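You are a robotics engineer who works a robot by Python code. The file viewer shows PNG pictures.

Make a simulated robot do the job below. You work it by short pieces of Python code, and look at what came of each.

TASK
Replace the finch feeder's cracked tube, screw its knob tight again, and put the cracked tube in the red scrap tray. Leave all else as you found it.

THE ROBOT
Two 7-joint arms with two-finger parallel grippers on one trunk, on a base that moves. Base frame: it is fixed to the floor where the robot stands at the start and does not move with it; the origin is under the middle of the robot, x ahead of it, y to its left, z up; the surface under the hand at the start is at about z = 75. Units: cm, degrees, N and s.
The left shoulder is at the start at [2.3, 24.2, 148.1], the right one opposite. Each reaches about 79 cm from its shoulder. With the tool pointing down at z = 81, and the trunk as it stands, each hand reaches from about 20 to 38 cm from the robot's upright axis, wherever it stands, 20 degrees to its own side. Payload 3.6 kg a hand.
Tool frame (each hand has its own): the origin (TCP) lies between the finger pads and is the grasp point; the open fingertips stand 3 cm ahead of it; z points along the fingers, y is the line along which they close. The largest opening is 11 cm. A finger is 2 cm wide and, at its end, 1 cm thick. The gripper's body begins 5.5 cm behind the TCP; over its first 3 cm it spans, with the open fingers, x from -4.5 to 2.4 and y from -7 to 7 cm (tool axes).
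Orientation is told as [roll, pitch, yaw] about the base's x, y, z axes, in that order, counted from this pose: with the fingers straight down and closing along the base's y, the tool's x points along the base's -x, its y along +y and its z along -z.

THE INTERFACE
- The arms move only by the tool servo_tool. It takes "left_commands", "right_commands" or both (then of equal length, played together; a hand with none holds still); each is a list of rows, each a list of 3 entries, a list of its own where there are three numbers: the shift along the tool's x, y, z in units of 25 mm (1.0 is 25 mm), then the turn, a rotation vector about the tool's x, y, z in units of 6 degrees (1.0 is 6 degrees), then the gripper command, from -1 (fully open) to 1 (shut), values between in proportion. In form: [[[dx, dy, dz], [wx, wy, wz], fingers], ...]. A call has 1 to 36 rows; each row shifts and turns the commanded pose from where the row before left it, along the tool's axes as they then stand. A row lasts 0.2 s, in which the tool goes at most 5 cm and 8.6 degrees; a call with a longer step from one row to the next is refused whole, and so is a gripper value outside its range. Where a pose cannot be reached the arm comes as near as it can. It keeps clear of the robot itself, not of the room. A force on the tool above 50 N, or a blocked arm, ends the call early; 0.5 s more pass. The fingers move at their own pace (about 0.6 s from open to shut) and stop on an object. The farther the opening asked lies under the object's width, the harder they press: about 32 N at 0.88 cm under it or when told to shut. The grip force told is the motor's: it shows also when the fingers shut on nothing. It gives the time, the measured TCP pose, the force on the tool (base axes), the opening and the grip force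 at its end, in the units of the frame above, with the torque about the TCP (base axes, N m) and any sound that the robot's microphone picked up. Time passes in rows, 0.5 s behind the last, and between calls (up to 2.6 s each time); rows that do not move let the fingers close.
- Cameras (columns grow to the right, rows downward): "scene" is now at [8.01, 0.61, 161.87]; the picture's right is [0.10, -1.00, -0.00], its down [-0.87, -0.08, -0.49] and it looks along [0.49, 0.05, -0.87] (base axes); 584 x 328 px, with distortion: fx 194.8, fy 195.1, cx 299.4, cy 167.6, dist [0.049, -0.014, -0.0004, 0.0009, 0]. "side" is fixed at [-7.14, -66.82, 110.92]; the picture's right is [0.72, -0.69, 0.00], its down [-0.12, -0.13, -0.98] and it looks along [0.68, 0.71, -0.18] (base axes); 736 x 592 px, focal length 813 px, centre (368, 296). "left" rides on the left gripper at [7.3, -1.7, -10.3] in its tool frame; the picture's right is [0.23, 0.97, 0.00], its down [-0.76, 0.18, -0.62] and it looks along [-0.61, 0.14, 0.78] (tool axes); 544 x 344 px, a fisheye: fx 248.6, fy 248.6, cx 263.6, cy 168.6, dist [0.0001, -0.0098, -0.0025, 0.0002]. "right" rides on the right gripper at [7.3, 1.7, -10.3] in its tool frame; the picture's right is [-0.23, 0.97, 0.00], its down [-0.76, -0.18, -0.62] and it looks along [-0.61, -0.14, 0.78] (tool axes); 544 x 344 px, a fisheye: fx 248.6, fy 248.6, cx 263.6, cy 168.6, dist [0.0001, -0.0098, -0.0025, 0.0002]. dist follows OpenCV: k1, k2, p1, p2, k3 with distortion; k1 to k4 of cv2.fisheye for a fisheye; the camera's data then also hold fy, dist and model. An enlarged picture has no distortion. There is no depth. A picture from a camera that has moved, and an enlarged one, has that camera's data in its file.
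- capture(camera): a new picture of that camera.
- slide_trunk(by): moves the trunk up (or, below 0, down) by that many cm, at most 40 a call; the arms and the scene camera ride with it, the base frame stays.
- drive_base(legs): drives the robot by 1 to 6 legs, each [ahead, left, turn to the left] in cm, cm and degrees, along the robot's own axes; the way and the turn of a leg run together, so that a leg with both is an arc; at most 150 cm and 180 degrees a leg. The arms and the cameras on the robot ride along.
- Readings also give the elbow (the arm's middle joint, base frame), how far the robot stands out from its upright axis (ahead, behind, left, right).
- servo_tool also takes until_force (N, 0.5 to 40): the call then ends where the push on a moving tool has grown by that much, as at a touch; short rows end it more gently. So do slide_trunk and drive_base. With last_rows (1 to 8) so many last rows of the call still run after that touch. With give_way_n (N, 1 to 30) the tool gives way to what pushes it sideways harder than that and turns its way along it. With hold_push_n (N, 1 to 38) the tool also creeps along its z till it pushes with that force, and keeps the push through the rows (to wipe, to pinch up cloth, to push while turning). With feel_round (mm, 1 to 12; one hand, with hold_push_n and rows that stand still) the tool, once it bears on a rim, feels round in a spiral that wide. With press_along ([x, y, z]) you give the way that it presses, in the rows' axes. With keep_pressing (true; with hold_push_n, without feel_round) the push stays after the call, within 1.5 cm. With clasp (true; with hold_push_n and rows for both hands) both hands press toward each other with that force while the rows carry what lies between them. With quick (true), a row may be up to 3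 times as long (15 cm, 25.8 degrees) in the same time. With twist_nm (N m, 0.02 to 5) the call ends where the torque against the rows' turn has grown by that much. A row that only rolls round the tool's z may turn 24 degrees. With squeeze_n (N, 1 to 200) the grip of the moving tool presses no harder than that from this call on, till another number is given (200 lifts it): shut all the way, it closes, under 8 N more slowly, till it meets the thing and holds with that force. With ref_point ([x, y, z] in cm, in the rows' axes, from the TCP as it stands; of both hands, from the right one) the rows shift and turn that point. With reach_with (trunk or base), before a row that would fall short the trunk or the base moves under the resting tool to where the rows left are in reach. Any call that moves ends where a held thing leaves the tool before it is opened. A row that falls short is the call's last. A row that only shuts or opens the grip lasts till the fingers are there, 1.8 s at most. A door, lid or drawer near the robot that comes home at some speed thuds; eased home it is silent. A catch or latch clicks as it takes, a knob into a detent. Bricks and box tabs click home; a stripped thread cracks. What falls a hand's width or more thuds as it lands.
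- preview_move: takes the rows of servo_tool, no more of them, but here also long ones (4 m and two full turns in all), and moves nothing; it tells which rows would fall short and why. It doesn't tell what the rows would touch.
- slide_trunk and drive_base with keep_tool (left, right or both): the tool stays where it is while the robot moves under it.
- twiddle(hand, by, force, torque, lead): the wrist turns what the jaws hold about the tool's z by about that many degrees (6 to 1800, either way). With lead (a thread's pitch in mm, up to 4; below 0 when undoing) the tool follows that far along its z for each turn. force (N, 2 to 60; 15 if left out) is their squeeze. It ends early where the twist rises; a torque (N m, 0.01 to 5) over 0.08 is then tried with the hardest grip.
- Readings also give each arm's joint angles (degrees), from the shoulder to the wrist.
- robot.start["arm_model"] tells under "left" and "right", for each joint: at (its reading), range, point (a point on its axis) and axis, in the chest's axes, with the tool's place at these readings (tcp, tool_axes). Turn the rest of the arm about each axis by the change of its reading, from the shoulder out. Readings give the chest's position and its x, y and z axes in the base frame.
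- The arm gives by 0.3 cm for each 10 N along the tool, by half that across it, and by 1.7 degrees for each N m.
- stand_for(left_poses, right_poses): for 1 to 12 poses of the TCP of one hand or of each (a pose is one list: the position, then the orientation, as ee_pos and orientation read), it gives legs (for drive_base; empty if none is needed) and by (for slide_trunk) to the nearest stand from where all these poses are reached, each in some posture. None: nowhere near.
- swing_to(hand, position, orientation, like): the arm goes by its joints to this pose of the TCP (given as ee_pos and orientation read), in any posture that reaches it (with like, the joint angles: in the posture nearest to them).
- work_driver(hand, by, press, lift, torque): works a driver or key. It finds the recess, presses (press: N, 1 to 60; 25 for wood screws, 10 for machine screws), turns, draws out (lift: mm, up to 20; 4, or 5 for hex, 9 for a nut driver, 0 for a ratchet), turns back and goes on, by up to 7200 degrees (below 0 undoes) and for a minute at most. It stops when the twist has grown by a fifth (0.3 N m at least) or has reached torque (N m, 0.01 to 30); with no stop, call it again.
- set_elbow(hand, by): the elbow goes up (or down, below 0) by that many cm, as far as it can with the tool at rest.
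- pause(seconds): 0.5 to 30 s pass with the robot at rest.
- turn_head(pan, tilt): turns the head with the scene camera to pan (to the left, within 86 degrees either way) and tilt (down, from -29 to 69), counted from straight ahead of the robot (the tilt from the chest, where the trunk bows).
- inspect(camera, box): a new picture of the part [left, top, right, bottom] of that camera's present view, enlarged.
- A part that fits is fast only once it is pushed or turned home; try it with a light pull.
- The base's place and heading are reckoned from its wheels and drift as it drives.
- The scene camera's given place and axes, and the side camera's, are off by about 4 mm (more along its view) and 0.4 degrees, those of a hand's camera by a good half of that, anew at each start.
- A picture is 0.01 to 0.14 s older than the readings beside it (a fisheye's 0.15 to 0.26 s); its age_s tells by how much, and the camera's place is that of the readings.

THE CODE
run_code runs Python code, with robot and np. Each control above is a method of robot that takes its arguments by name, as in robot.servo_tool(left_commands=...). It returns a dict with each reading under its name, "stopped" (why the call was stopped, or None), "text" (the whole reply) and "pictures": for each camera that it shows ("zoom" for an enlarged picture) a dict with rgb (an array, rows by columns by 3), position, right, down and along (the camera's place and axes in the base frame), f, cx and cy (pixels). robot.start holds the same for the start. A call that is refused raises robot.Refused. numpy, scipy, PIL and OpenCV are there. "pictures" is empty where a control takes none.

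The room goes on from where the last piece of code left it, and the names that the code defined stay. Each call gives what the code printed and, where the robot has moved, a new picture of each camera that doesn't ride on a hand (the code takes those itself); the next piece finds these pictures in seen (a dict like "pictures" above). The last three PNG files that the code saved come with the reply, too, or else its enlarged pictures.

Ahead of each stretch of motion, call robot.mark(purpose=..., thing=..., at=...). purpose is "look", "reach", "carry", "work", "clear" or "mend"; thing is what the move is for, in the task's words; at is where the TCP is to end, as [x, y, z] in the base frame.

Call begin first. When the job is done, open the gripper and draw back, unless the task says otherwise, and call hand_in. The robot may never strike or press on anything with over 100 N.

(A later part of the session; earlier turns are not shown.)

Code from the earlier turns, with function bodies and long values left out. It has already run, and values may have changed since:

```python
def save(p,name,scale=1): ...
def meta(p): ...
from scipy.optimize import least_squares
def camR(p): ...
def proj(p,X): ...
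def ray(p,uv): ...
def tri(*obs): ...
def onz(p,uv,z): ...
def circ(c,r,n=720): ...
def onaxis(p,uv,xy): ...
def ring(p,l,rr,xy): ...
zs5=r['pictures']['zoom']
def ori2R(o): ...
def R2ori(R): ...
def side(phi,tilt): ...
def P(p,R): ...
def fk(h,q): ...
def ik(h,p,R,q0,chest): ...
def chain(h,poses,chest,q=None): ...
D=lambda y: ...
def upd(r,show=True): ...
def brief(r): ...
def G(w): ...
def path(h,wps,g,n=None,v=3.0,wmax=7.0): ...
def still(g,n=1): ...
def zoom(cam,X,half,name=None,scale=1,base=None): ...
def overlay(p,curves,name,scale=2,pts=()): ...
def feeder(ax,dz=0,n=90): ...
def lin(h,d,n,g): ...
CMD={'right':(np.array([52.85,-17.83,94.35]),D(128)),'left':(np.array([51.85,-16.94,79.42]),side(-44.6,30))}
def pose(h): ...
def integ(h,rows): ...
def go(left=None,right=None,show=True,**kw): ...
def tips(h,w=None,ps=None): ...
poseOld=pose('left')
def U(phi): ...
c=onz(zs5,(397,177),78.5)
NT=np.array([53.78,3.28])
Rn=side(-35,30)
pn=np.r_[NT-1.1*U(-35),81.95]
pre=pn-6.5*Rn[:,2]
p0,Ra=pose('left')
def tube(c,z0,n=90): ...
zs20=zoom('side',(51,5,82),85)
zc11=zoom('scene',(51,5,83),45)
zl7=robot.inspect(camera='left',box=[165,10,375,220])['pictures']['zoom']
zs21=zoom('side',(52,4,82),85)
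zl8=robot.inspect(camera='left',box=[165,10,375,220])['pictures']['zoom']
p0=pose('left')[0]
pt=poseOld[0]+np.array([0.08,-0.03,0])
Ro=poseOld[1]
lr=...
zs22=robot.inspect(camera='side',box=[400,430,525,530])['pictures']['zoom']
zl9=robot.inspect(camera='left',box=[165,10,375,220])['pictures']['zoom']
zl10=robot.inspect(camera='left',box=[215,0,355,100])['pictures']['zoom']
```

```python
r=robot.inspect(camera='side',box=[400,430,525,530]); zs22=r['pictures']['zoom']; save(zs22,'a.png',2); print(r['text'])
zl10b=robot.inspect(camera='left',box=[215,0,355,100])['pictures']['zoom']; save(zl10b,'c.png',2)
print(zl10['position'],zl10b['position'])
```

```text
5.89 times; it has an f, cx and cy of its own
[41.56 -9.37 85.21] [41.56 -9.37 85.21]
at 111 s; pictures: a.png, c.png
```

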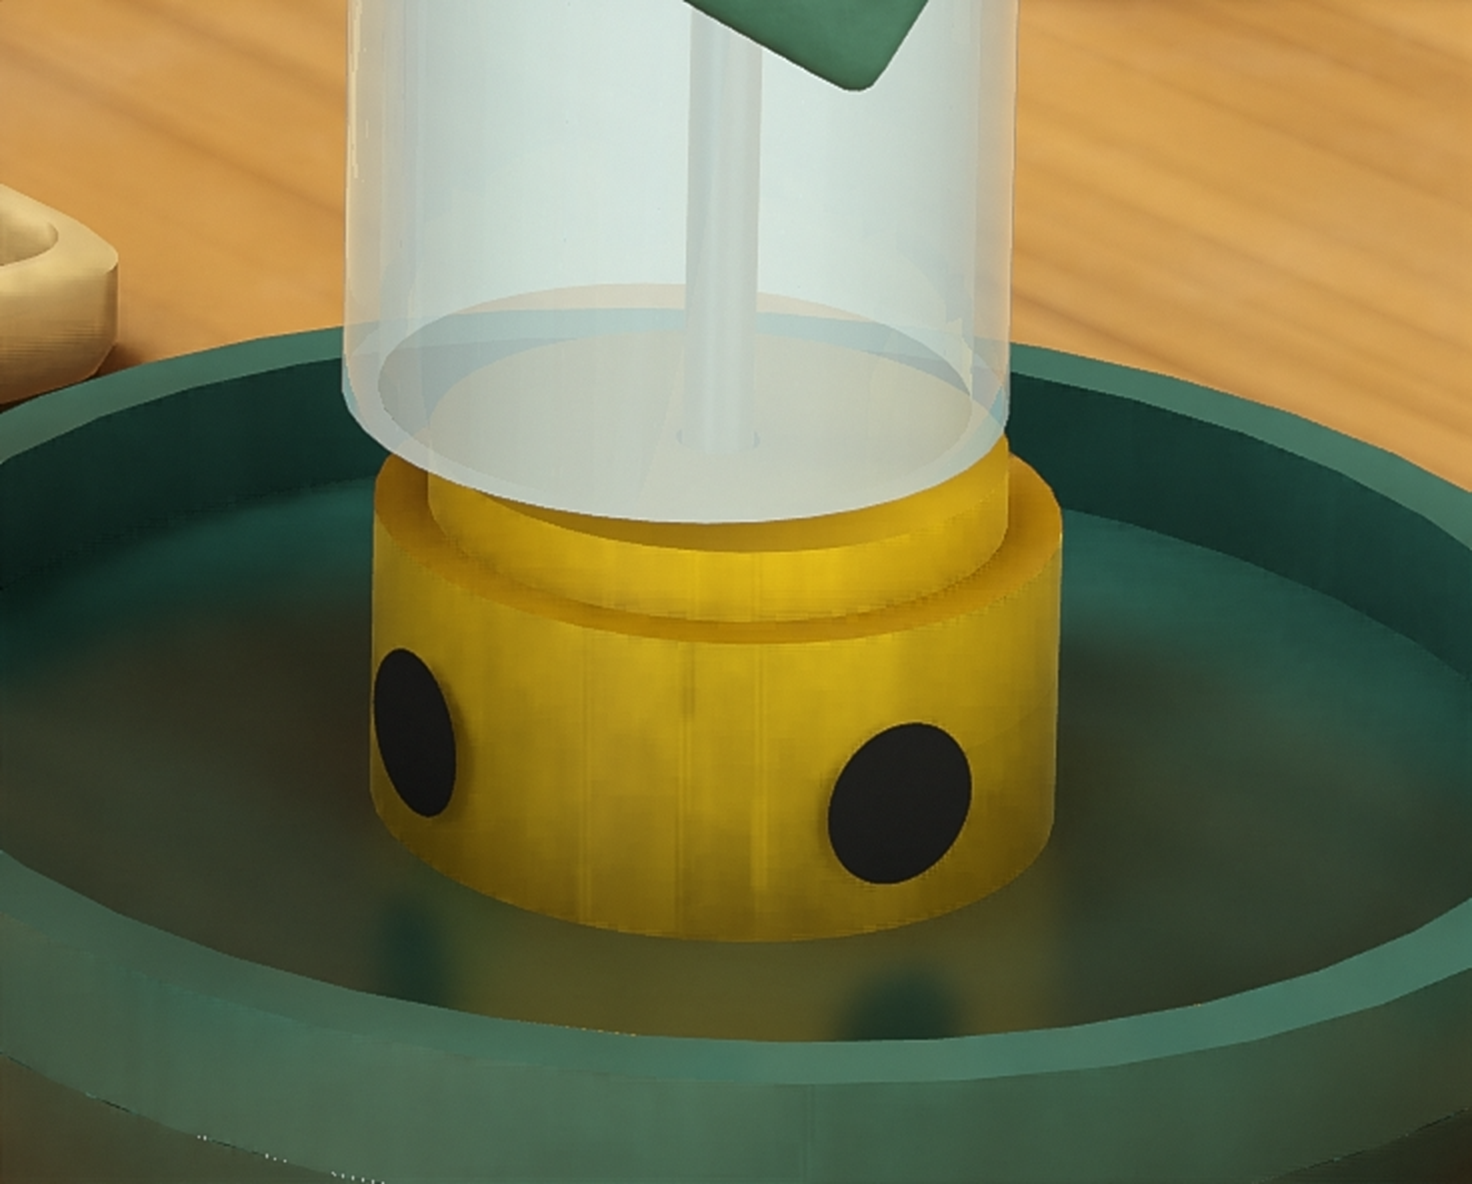

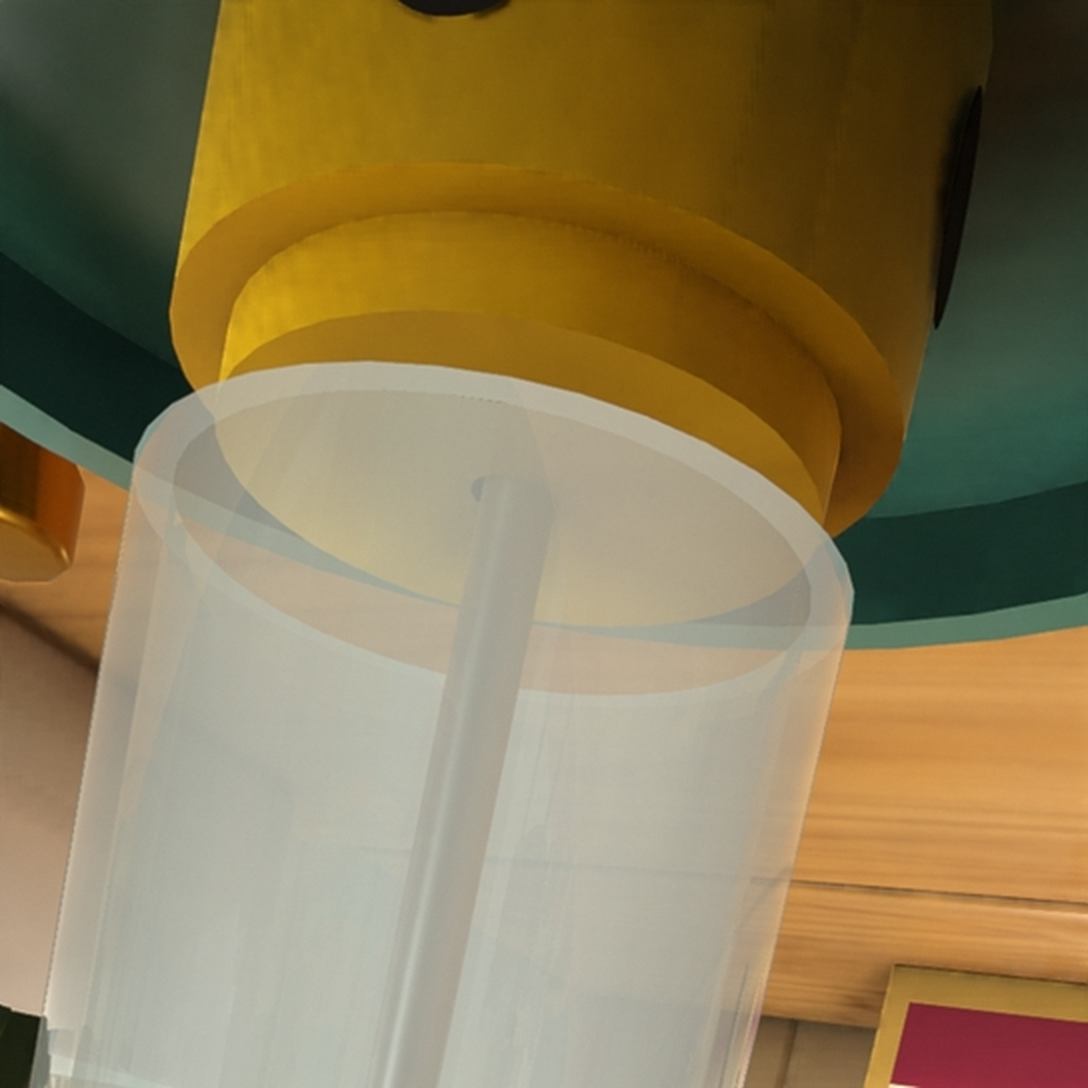

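```python
def fitc(obs,c0,r0,fixr=False):
    def f(x):
        r=r0 if fixr else x[3]; e=[]
        for p,pts,s in obs:
            uv=proj(p,circ(x[:3],r,400))*s; a=uv[:-1];b=uv[1:]-a
            for q in pts:
                t=np.clip(((q-a)*b).sum(1)/(b*b).sum(1),0,1); dd=q-(a+t[:,None]*b); i=np.argmin((dd**2).sum(1))
                e.append((b[i,0]*dd[i,1]-b[i,1]*dd[i,0])/np.linalg.norm(b[i]))
        return e
    s=least_squares(f,np.r_[c0,r0],diff_step=1e-5); return s.x,round(float(np.sqrt(np.mean(s.fun**2))),2)
A=lambda *a:np.array(a,float)
sp_s=A((429,432),(560,526),(750,551),(900,530),(1008,447),(690,329),(520,357))
sp_l=A((230,378),(300,328),(420,310),(600,342),(740,412),(815,500),(600,627),(740,607),(350,567),(240,481),(216,425))
tb_s=A((343,390),(400,455),(550,508),(710,522),(880,499),(980,453),(1009,408))
tb_l=A((134,460),(195,392),(370,361),(550,386),(710,450),(825,530),(853,595))
ti_l=A((174,475),(217,418),(350,390),(660,455),(790,555),(810,610),(760,668),(600,694),(400,660),(250,585))
ti_s=A((378,388),(450,324),(650,283),(850,313),(971,405))
a=fitc([(zs22,sp_s,2),(zl10b,sp_l,2)],(52.7,-18,79.8),2.42); print(a)
b=fitc([(zs22,tb_s,2),(zl10b,tb_l,2)],(52.5,-18,80.1),2.8); print(b)
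c=fitc([(zs22,ti_s,2),(zl10b,ti_l,2)],(52.5,-18,80.1),2.5); print(c)
print('left only',fitc([(zl10b,sp_l,2)],(52.7,-18,79.8),2.43,True),fitc([(zl10b,ti_l,2)],(52.5,-18,80.1),2.49,True),fitc([(zl10b,tb_l,2)],(52.5,-18,80.1),2.8,True))
print(a[0][:3]-b[0][:3],a[0][:3]-c[0][:3])
```

```text
(array([ 52.427, -17.682,  79.437,   2.56 ]), 26.25)
(array([ 52.227, -17.669,  80.029,   2.894]), 20.77)
(array([ 52.306, -17.821,  79.935,   2.658]), 10.51)
left only (array([ 52.144, -17.62 ,  79.409,   2.43 ]), 1.58) (array([ 51.738, -17.403,  80.16 ,   2.49 ]), 2.07) (array([ 51.734, -17.384,  80.168,   2.8  ]), 1.54)
[ 0.2   -0.013 -0.592] [ 0.121  0.139 -0.498]
at 111 s; pictures: none, as the robot has not moved
```

```python
r=upd(robot.pause(seconds=0.8),False); print(r['left_ee_pos'],r['left_orientation'])
zs23=robot.inspect(camera='side',box=[400,430,525,530])['pictures']['zoom']; save(zs23,'a.png',2)
zl11=robot.inspect(camera='left',box=[215,0,355,100])['pictures']['zoom']; save(zl11,'c.png',2)
```

```text
[51.78, -17.08, 86.51] [-0.2, -60.2, -44.5]
at 112 s; pictures: scene, side, a.png, c.png
```

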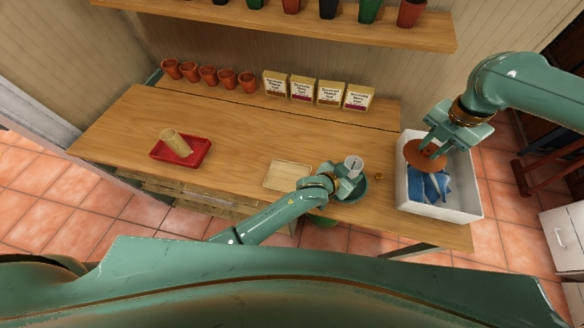

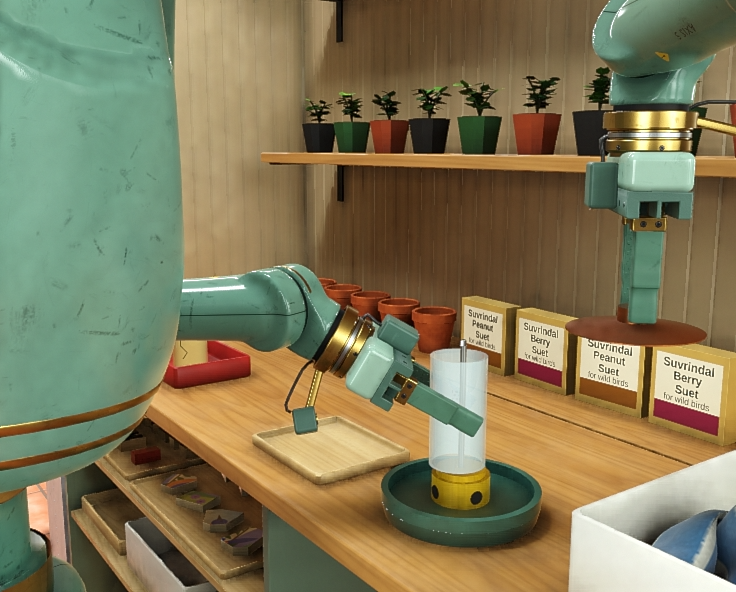

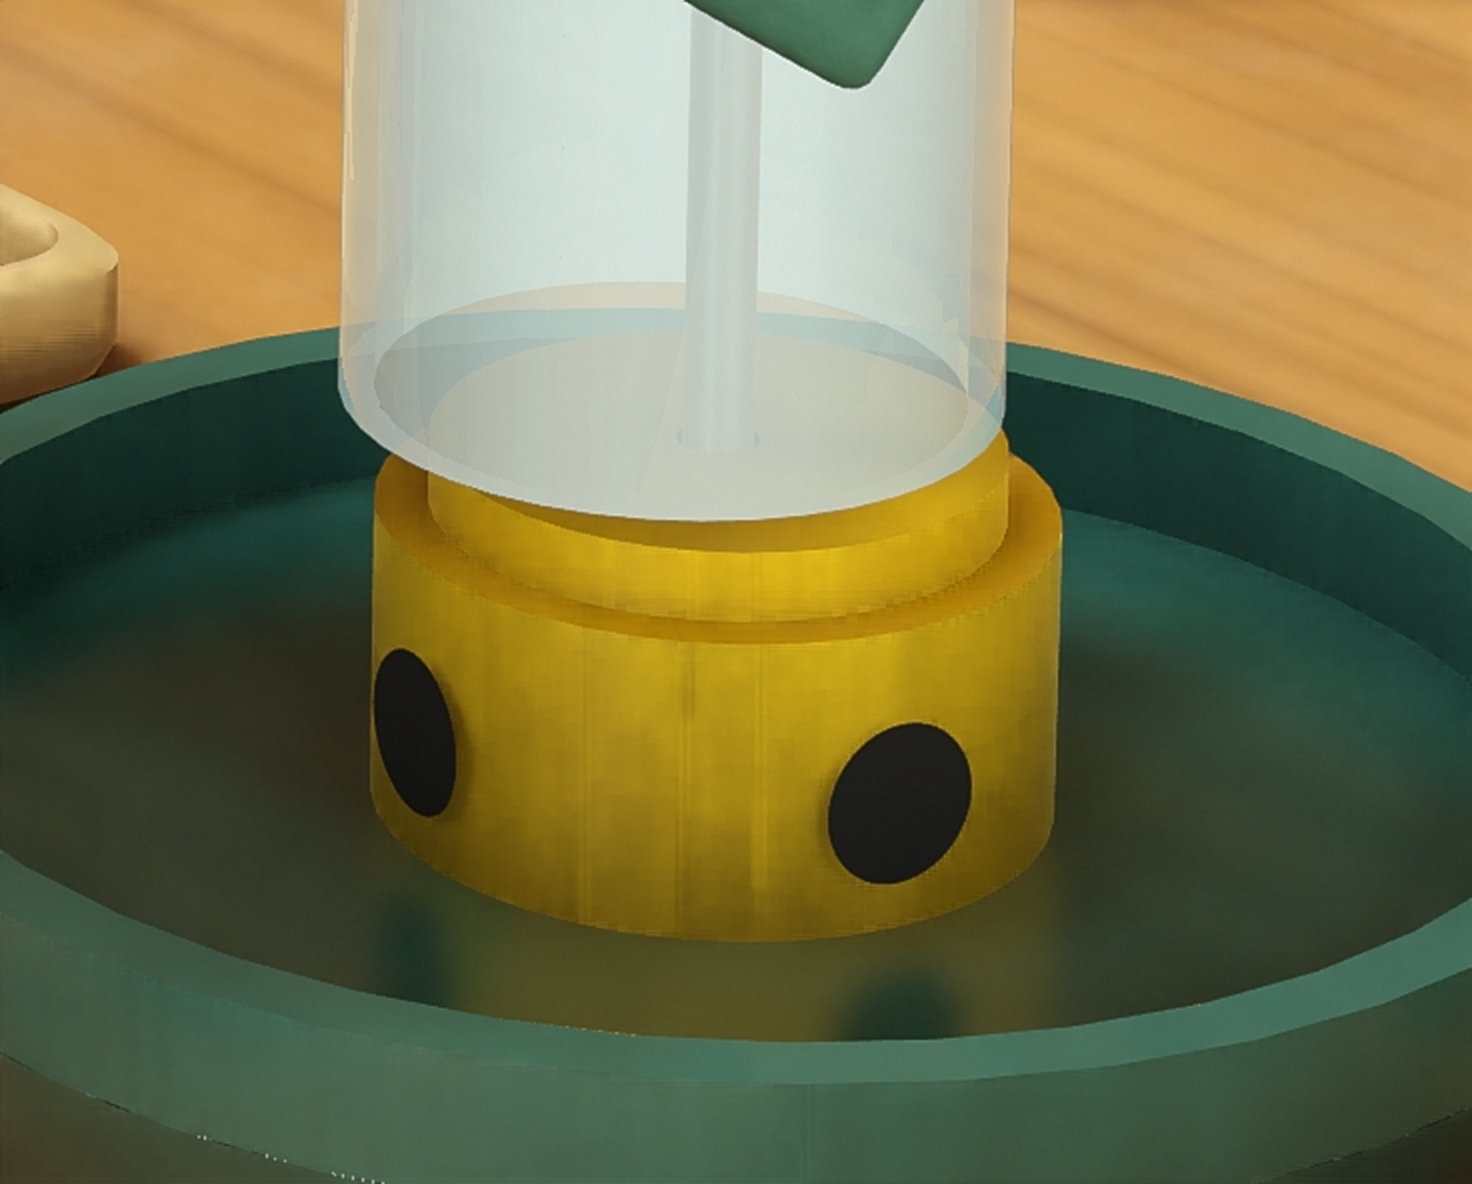

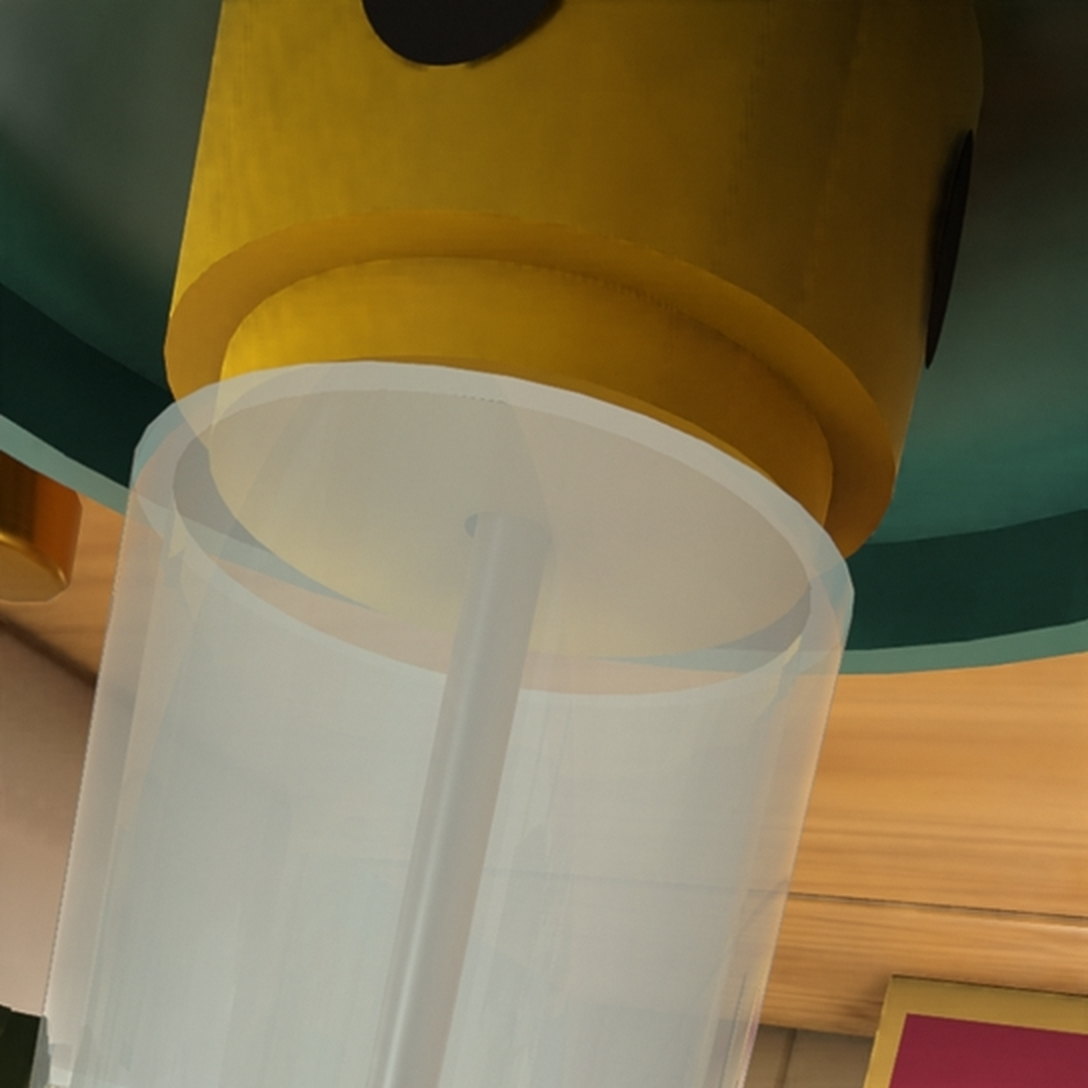

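```python
a=fitc([(zl11,A((210,460),(235,520),(350,600),(600,658),(735,640),(790,604),(480,360),(600,388),(720,449)),2)],(52.7,-18,79.8),2.43,True)
b=fitc([(zl11,tb_l,2)],(52.5,-18,80.1),2.8,True); d=a[0][:3]-b[0][:3]; print(a,b,d)
lat=d[:2]@U(45.5); dd=np.linalg.solve(np.array([U(45.5),U(-50.8)]),[lat,0.39]); print(lat,dd)
r=go(left=lin('left',(dd[0]*0.9,dd[1]*0.9,-0.2),2,1)+still(1,2),show=False); print(r['left_ee_pos'],r['left_orientation'],r['left_mean force'],CMD['left'][0])
zs24=robot.inspect(camera='side',box=[400,430,525,530])['pictures']['zoom']; save(zs24,'a.png',2)
zl12=robot.inspect(camera='left',box=[215,0,355,100])['pictures']['zoom']; save(zl12,'c.png',2)
```

```text
(array([ 52.116, -17.618,  79.728,   2.43 ]), 1.81) (array([ 51.711, -17.376,  80.211,   2.8  ]), 1.53) [ 0.405 -0.242 -0.483]
0.11131373653439157 [ 0.367 -0.204]
[52.01, -17.26, 86.29] [-0.2, -60.2, -44.5] [0.3, 0.13, -0.73] [ 52.31  -17.204  86.7  ]
at 113 s; pictures: scene, side, a.png, c.png
```

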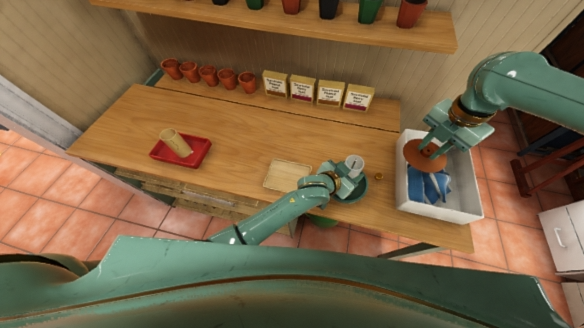

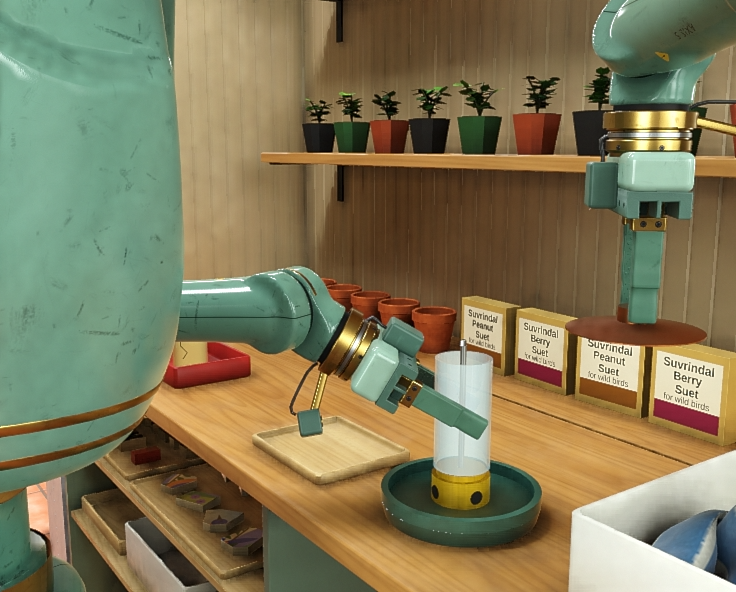

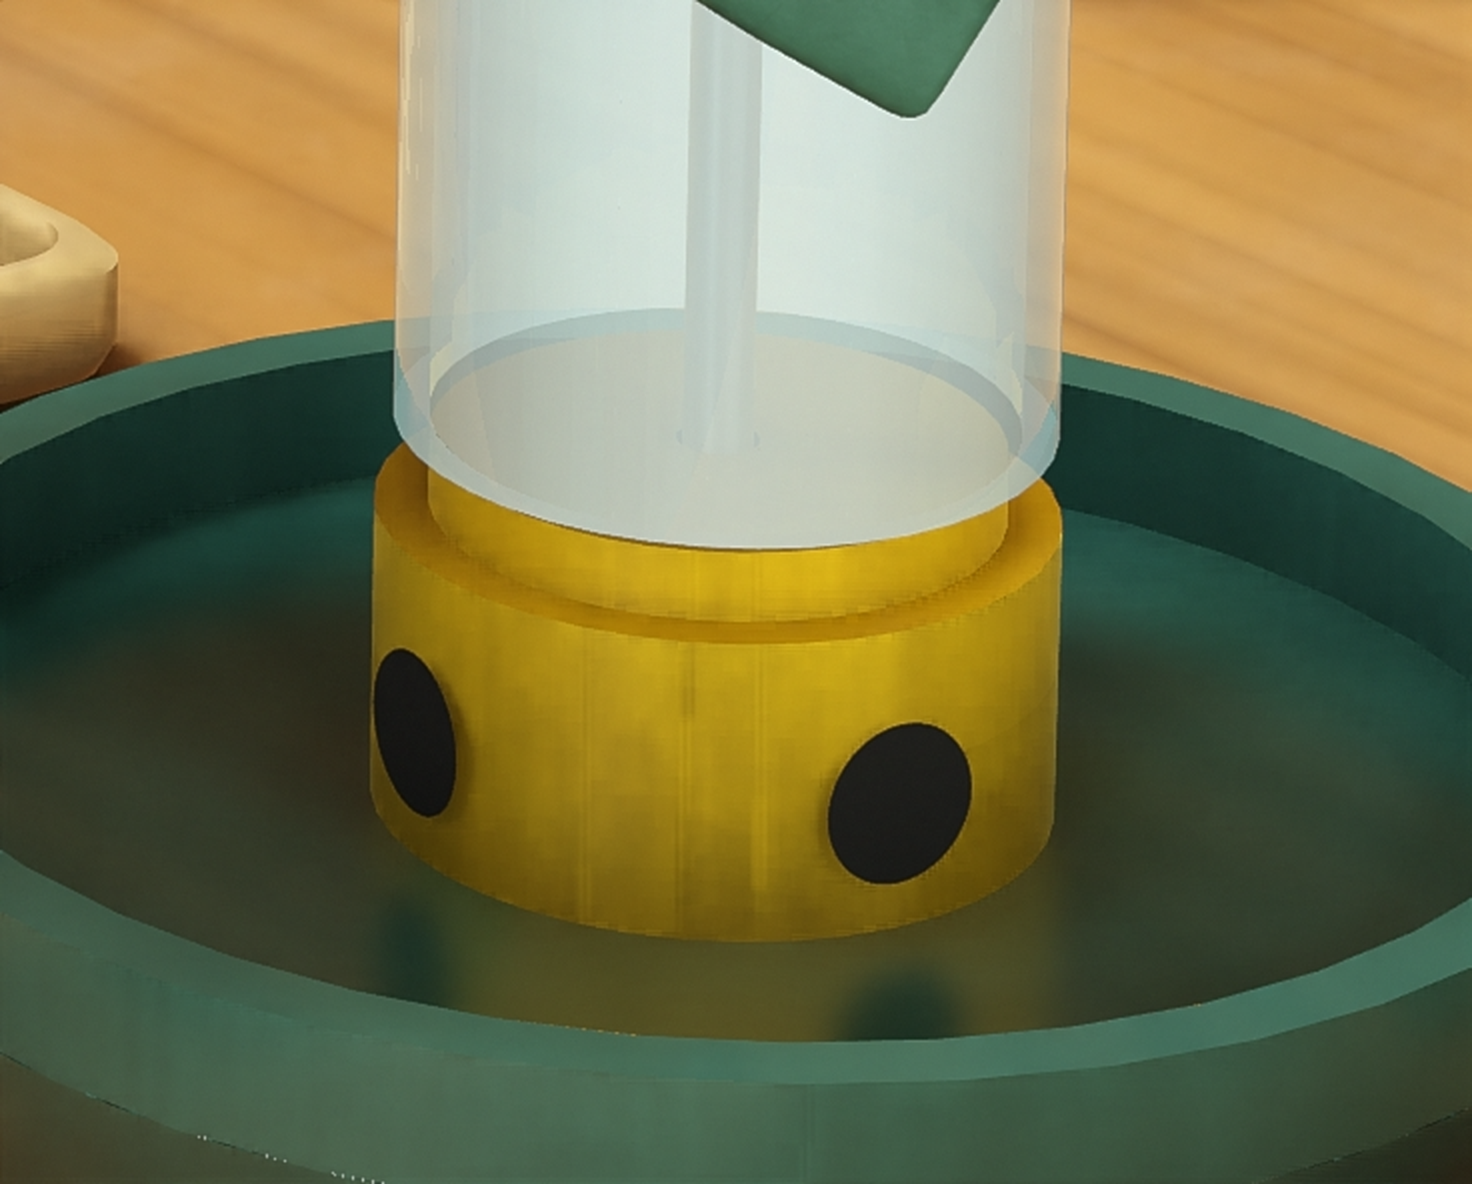

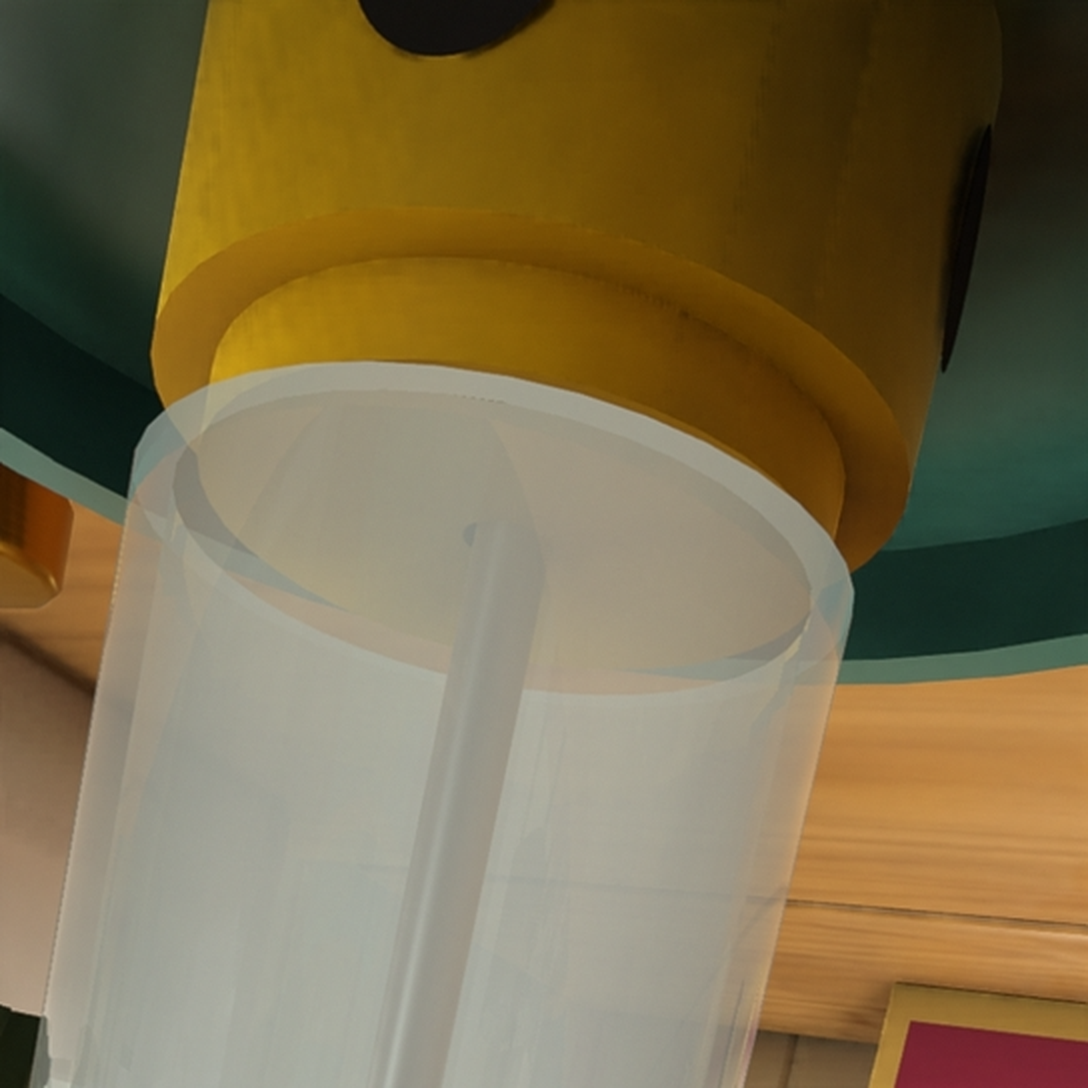

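```python
r=go(left=lin('left',(0.025,0.10,-0.03),1,1)+lin('left',(0,0,-1.1),9,1),until_force=3.0); 
zs25=robot.inspect(camera='side',box=[400,430,525,530])['pictures']['zoom']; save(zs25,'a.png',2)
zl13=robot.inspect(camera='left',box=[215,0,355,100])['pictures']['zoom']; save(zl13,'c.png',2)
```

```text
time_s: 114.2
left_ee_pos: [52.07, -17.15, 86.1]
left_orientation: [-0.2, -60.2, -44.3]
left_contact_force: [0.4, -0.3, 1.6]
left_moment: [-0.03, 0.03, 0.01]
left_gripper_width: 5.53
left_gripper_force: 12.6
left_joint angles: [14.2, -0.5, -50.9, 85.2, 7.0, -37.2, 21.2]
right_ee_pos: [53.54, -35.22, 100.51]
right_orientation: [-0.2, -0.1, 128.1]
right_contact_force: [0.4, -0.1, -1.6]
right_moment: [0.01, -0.03, 0.0]
right_gripper_width: 2.75
right_gripper_force: 15.7
right_joint angles: [75.9, 59.7, -81.9, 107.7, 110.8, -102.7, -48.3]
left joints allow a turn about the tool's z of: [320.0, -10.0]
chest position: [12.77, -4.99, 128.03]
stopped in row 6 (left hand): the force on the tool changed by as much as was asked; the commanded pose now lies on the row's line, as far along as the tool got
at 114 s; pictures: scene, side, a.png, c.png
```

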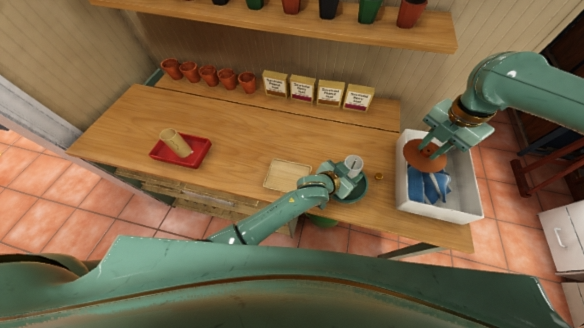

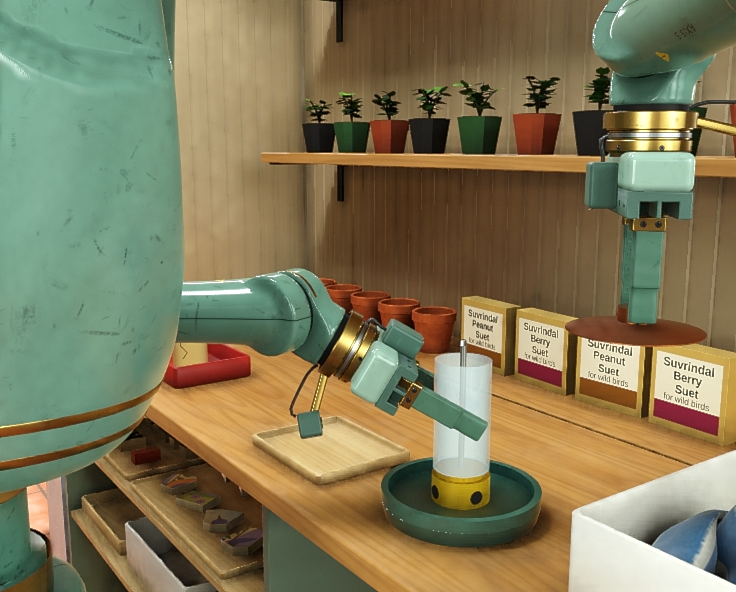

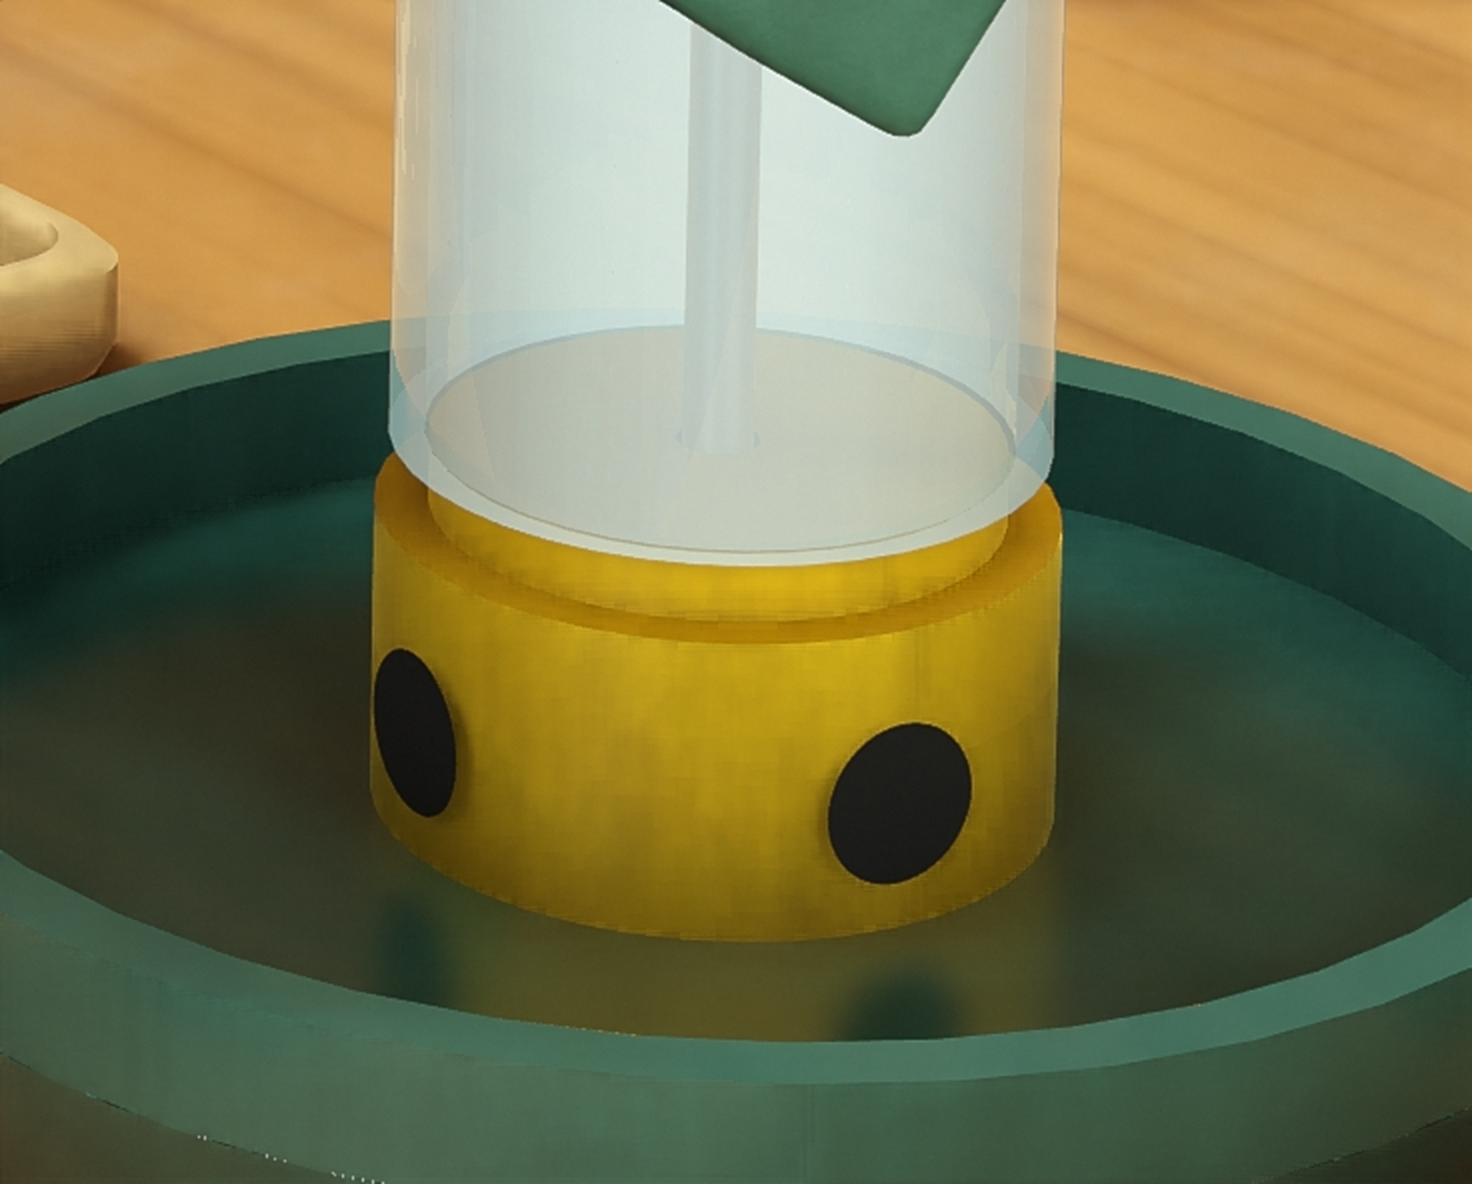

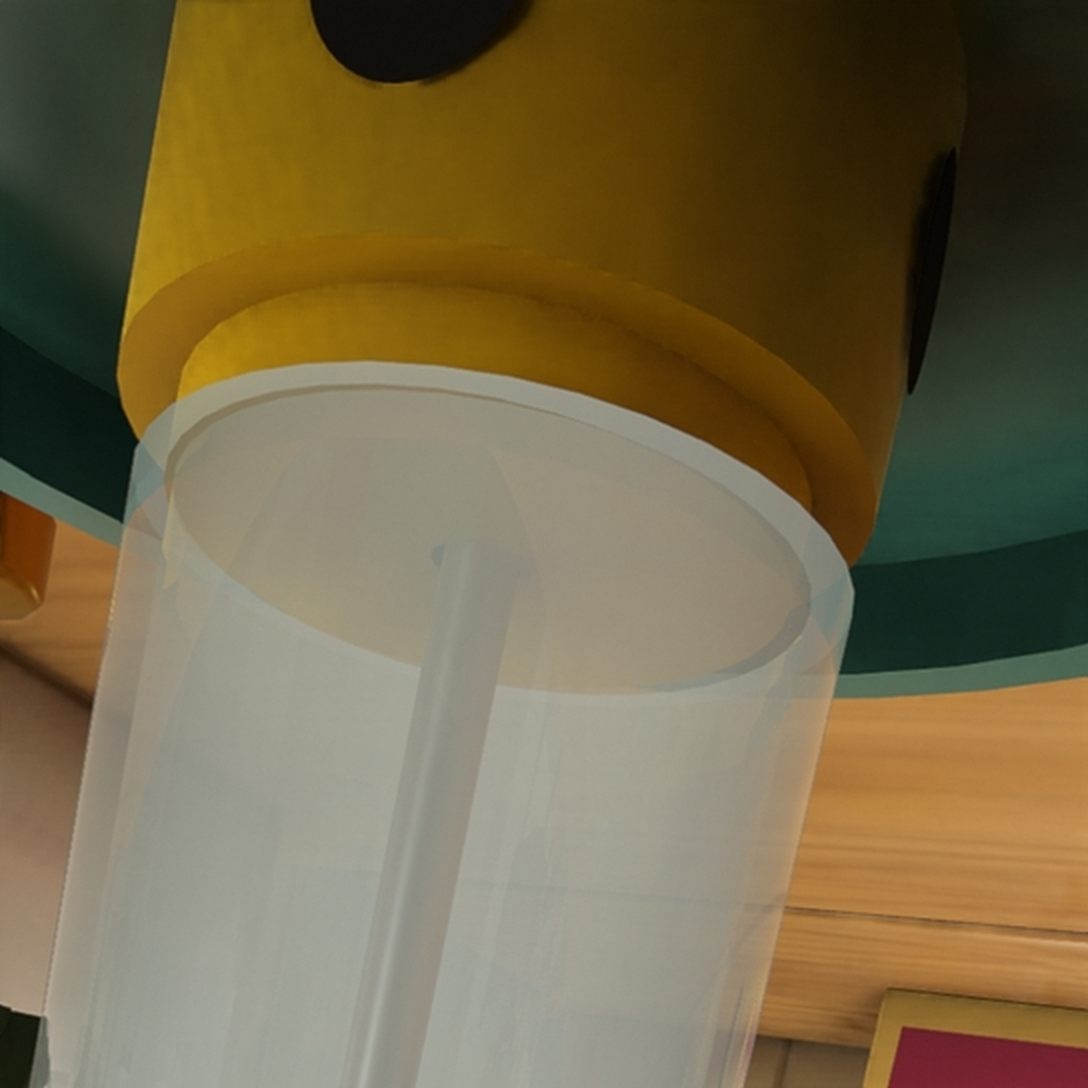

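```python
dd=-0.11*U(45.5)-0.02*U(-50.8)
r=go(left=lin('left',(dd[0],dd[1],0.0),1,1)+still(1,1)+lin('left',(0,0,-1.0),8,1),until_force=3.5); 
zs26=robot.inspect(camera='side',box=[400,430,525,530])['pictures']['zoom']; save(zs26,'a.png',2)
zl14=robot.inspect(camera='left',box=[215,0,355,100])['pictures']['zoom']; save(zl14,'c.png',2)
```

```text
time_s: 116.7
left_ee_pos: [51.94, -17.17, 85.59]
left_orientation: [-0.1, -60.2, -44.5]
left_contact_force: [1.5, -1.4, -0.1]
left_moment: [-0.09, -0.1, 0.03]
left_gripper_width: 5.53
left_gripper_force: 12.3
left_joint angles: [13.9, -0.6, -50.9, 84.3, 6.1, -36.0, 21.0]
right_ee_pos: [53.54, -35.23, 100.5]
right_orientation: [-0.2, -0.1, 128.1]
right_contact_force: [-0.1, -1.2, -1.1]
right_moment: [0.02, 0.04, 0.01]
right_gripper_width: 2.75
right_gripper_force: 15.6
right_joint angles: [75.9, 59.7, -81.9, 107.7, 110.8, -102.7, -48.3]
left joints allow a turn about the tool's z of: [320.0, -10.0]
chest position: [12.78, -5.0, 128.02]
stopped in row 10 (left hand): the force on the tool changed by as much as was asked; the commanded pose now lies on the row's line, as far along as the tool got
at 117 s; pictures: scene, side, a.png, c.png
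```

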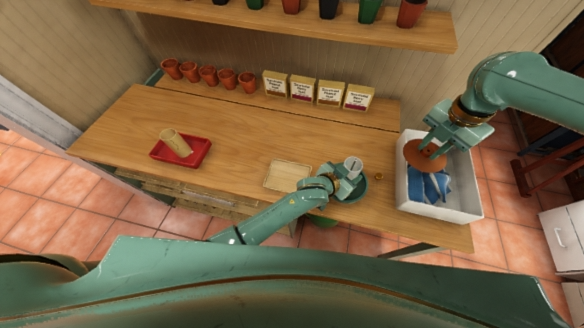

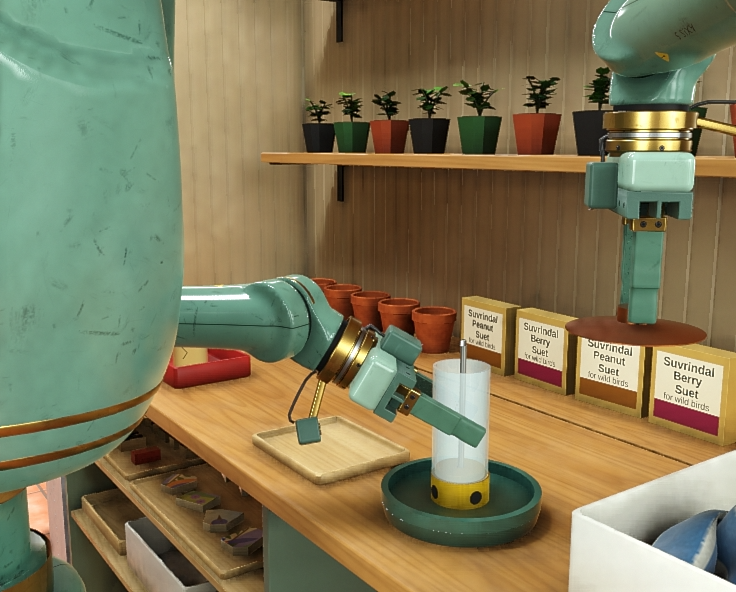

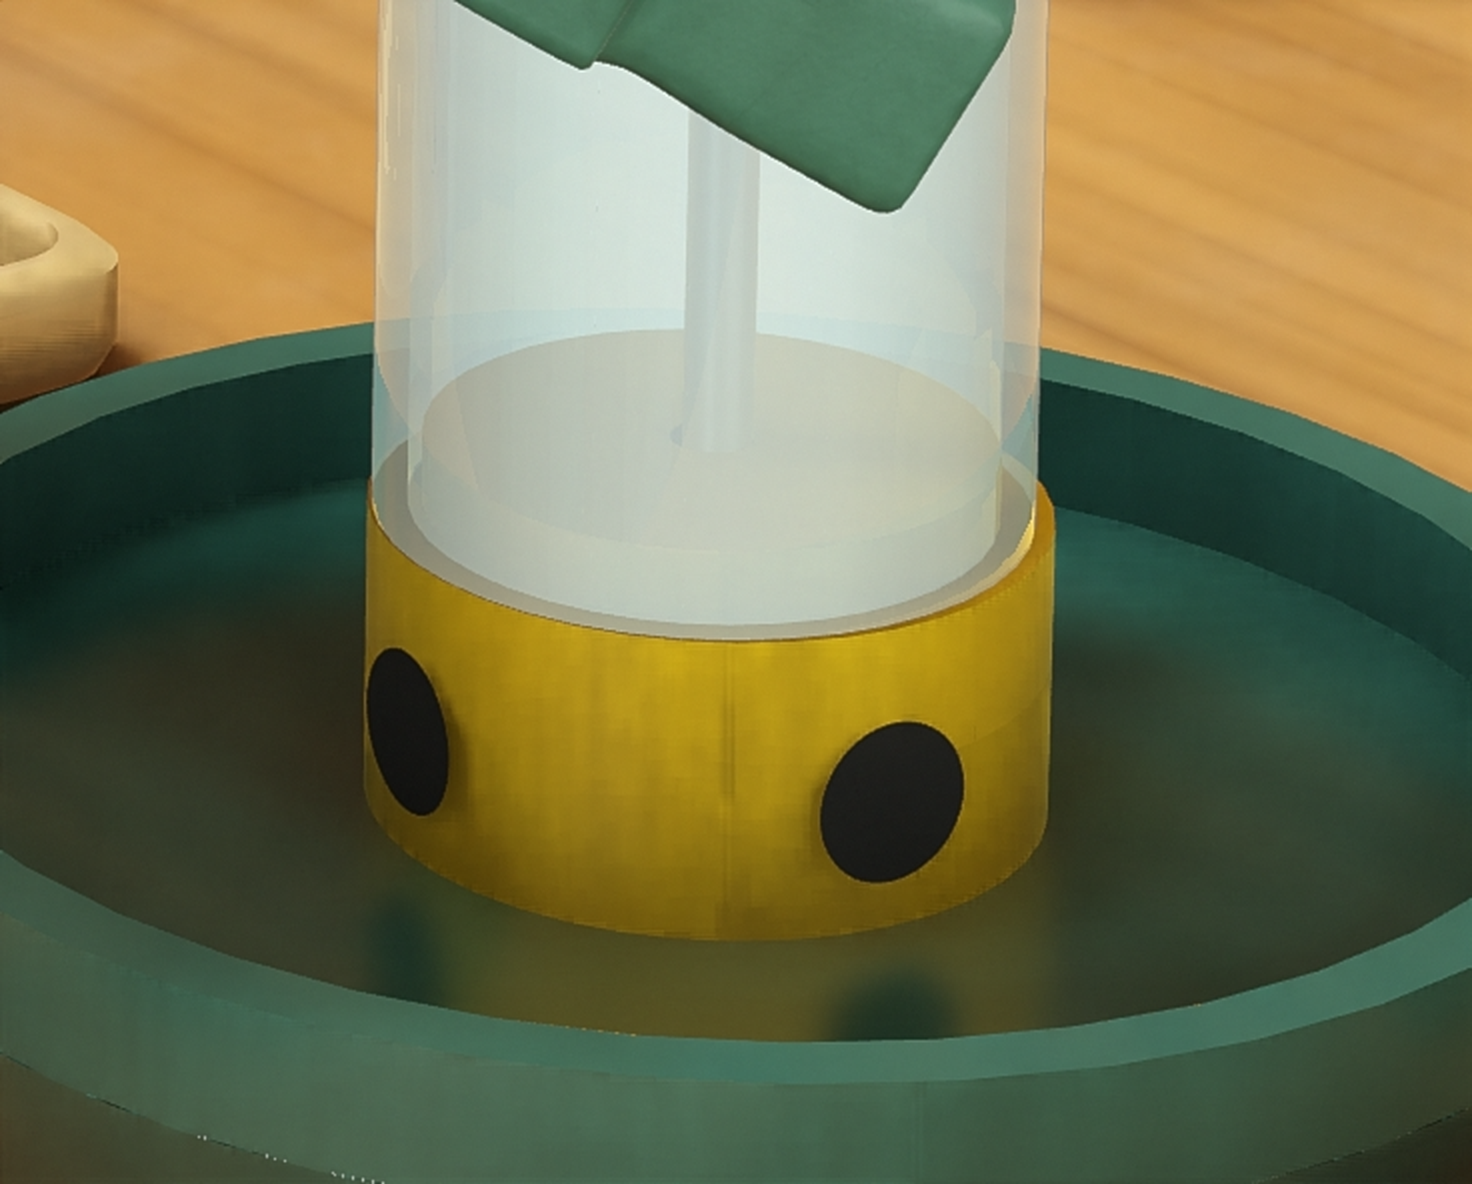

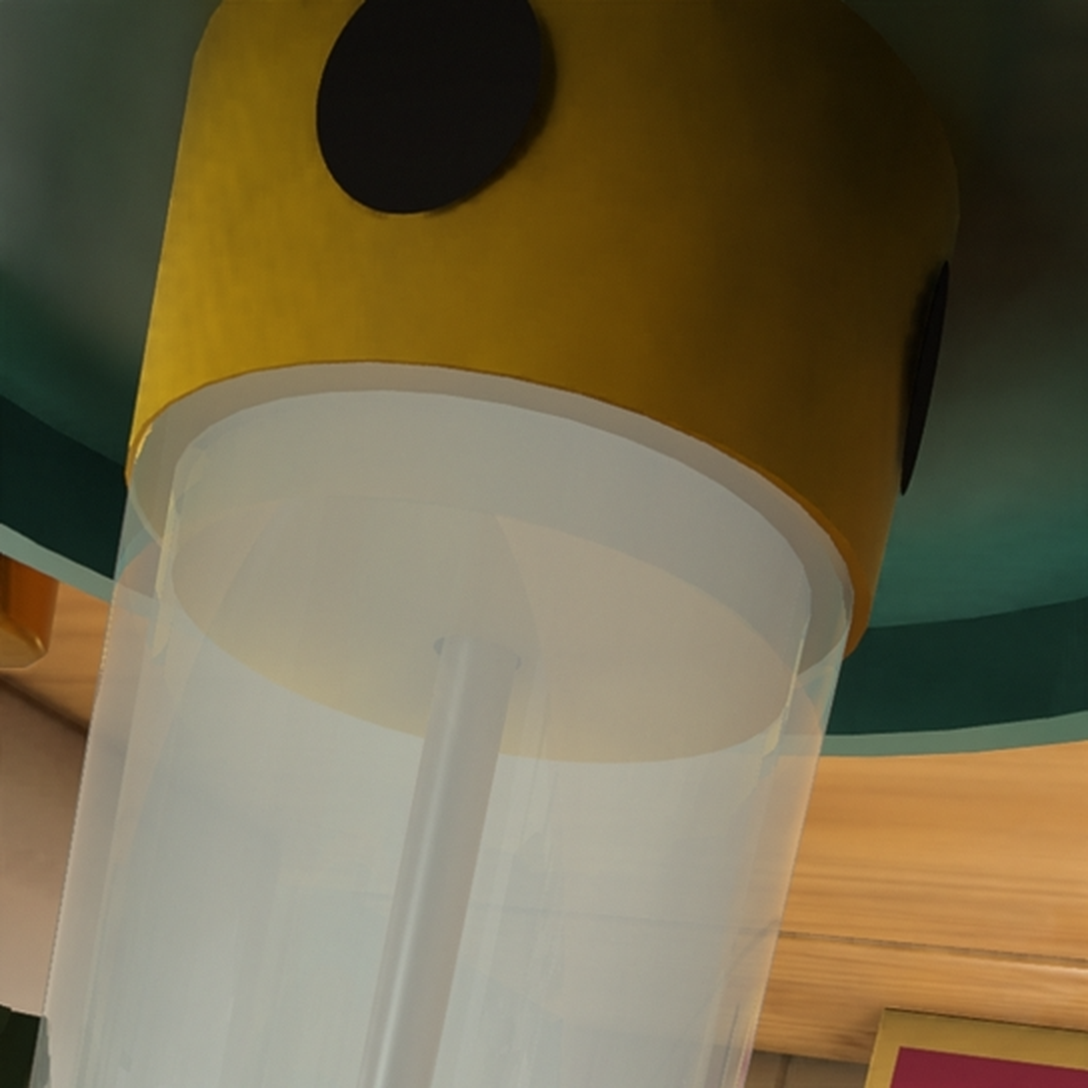

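```python
dd=0.11*U(-50.8)
r=go(left=lin('left',(dd[0],dd[1],0.0),1,1)+still(1,1)+still(G(8.0),1),show=False); print(r['left_ee_pos'],r['left_gripper_width'])
zs27=zoom('side',(52.7,-18,93),62); overlay(zs27,[],'a.png',1.5)
zl15=robot.inspect(camera='left',box=[215,0,355,100])['pictures']['zoom']; save(zl15,'b.png',2)
zc12=zoom('scene',(52.7,-18,88),45); save(zc12,'c.png',2)
```

```text
[51.99, -17.2, 85.55] 8.06
at 118 s; pictures: scene, side, a.png, b.png, c.png
```

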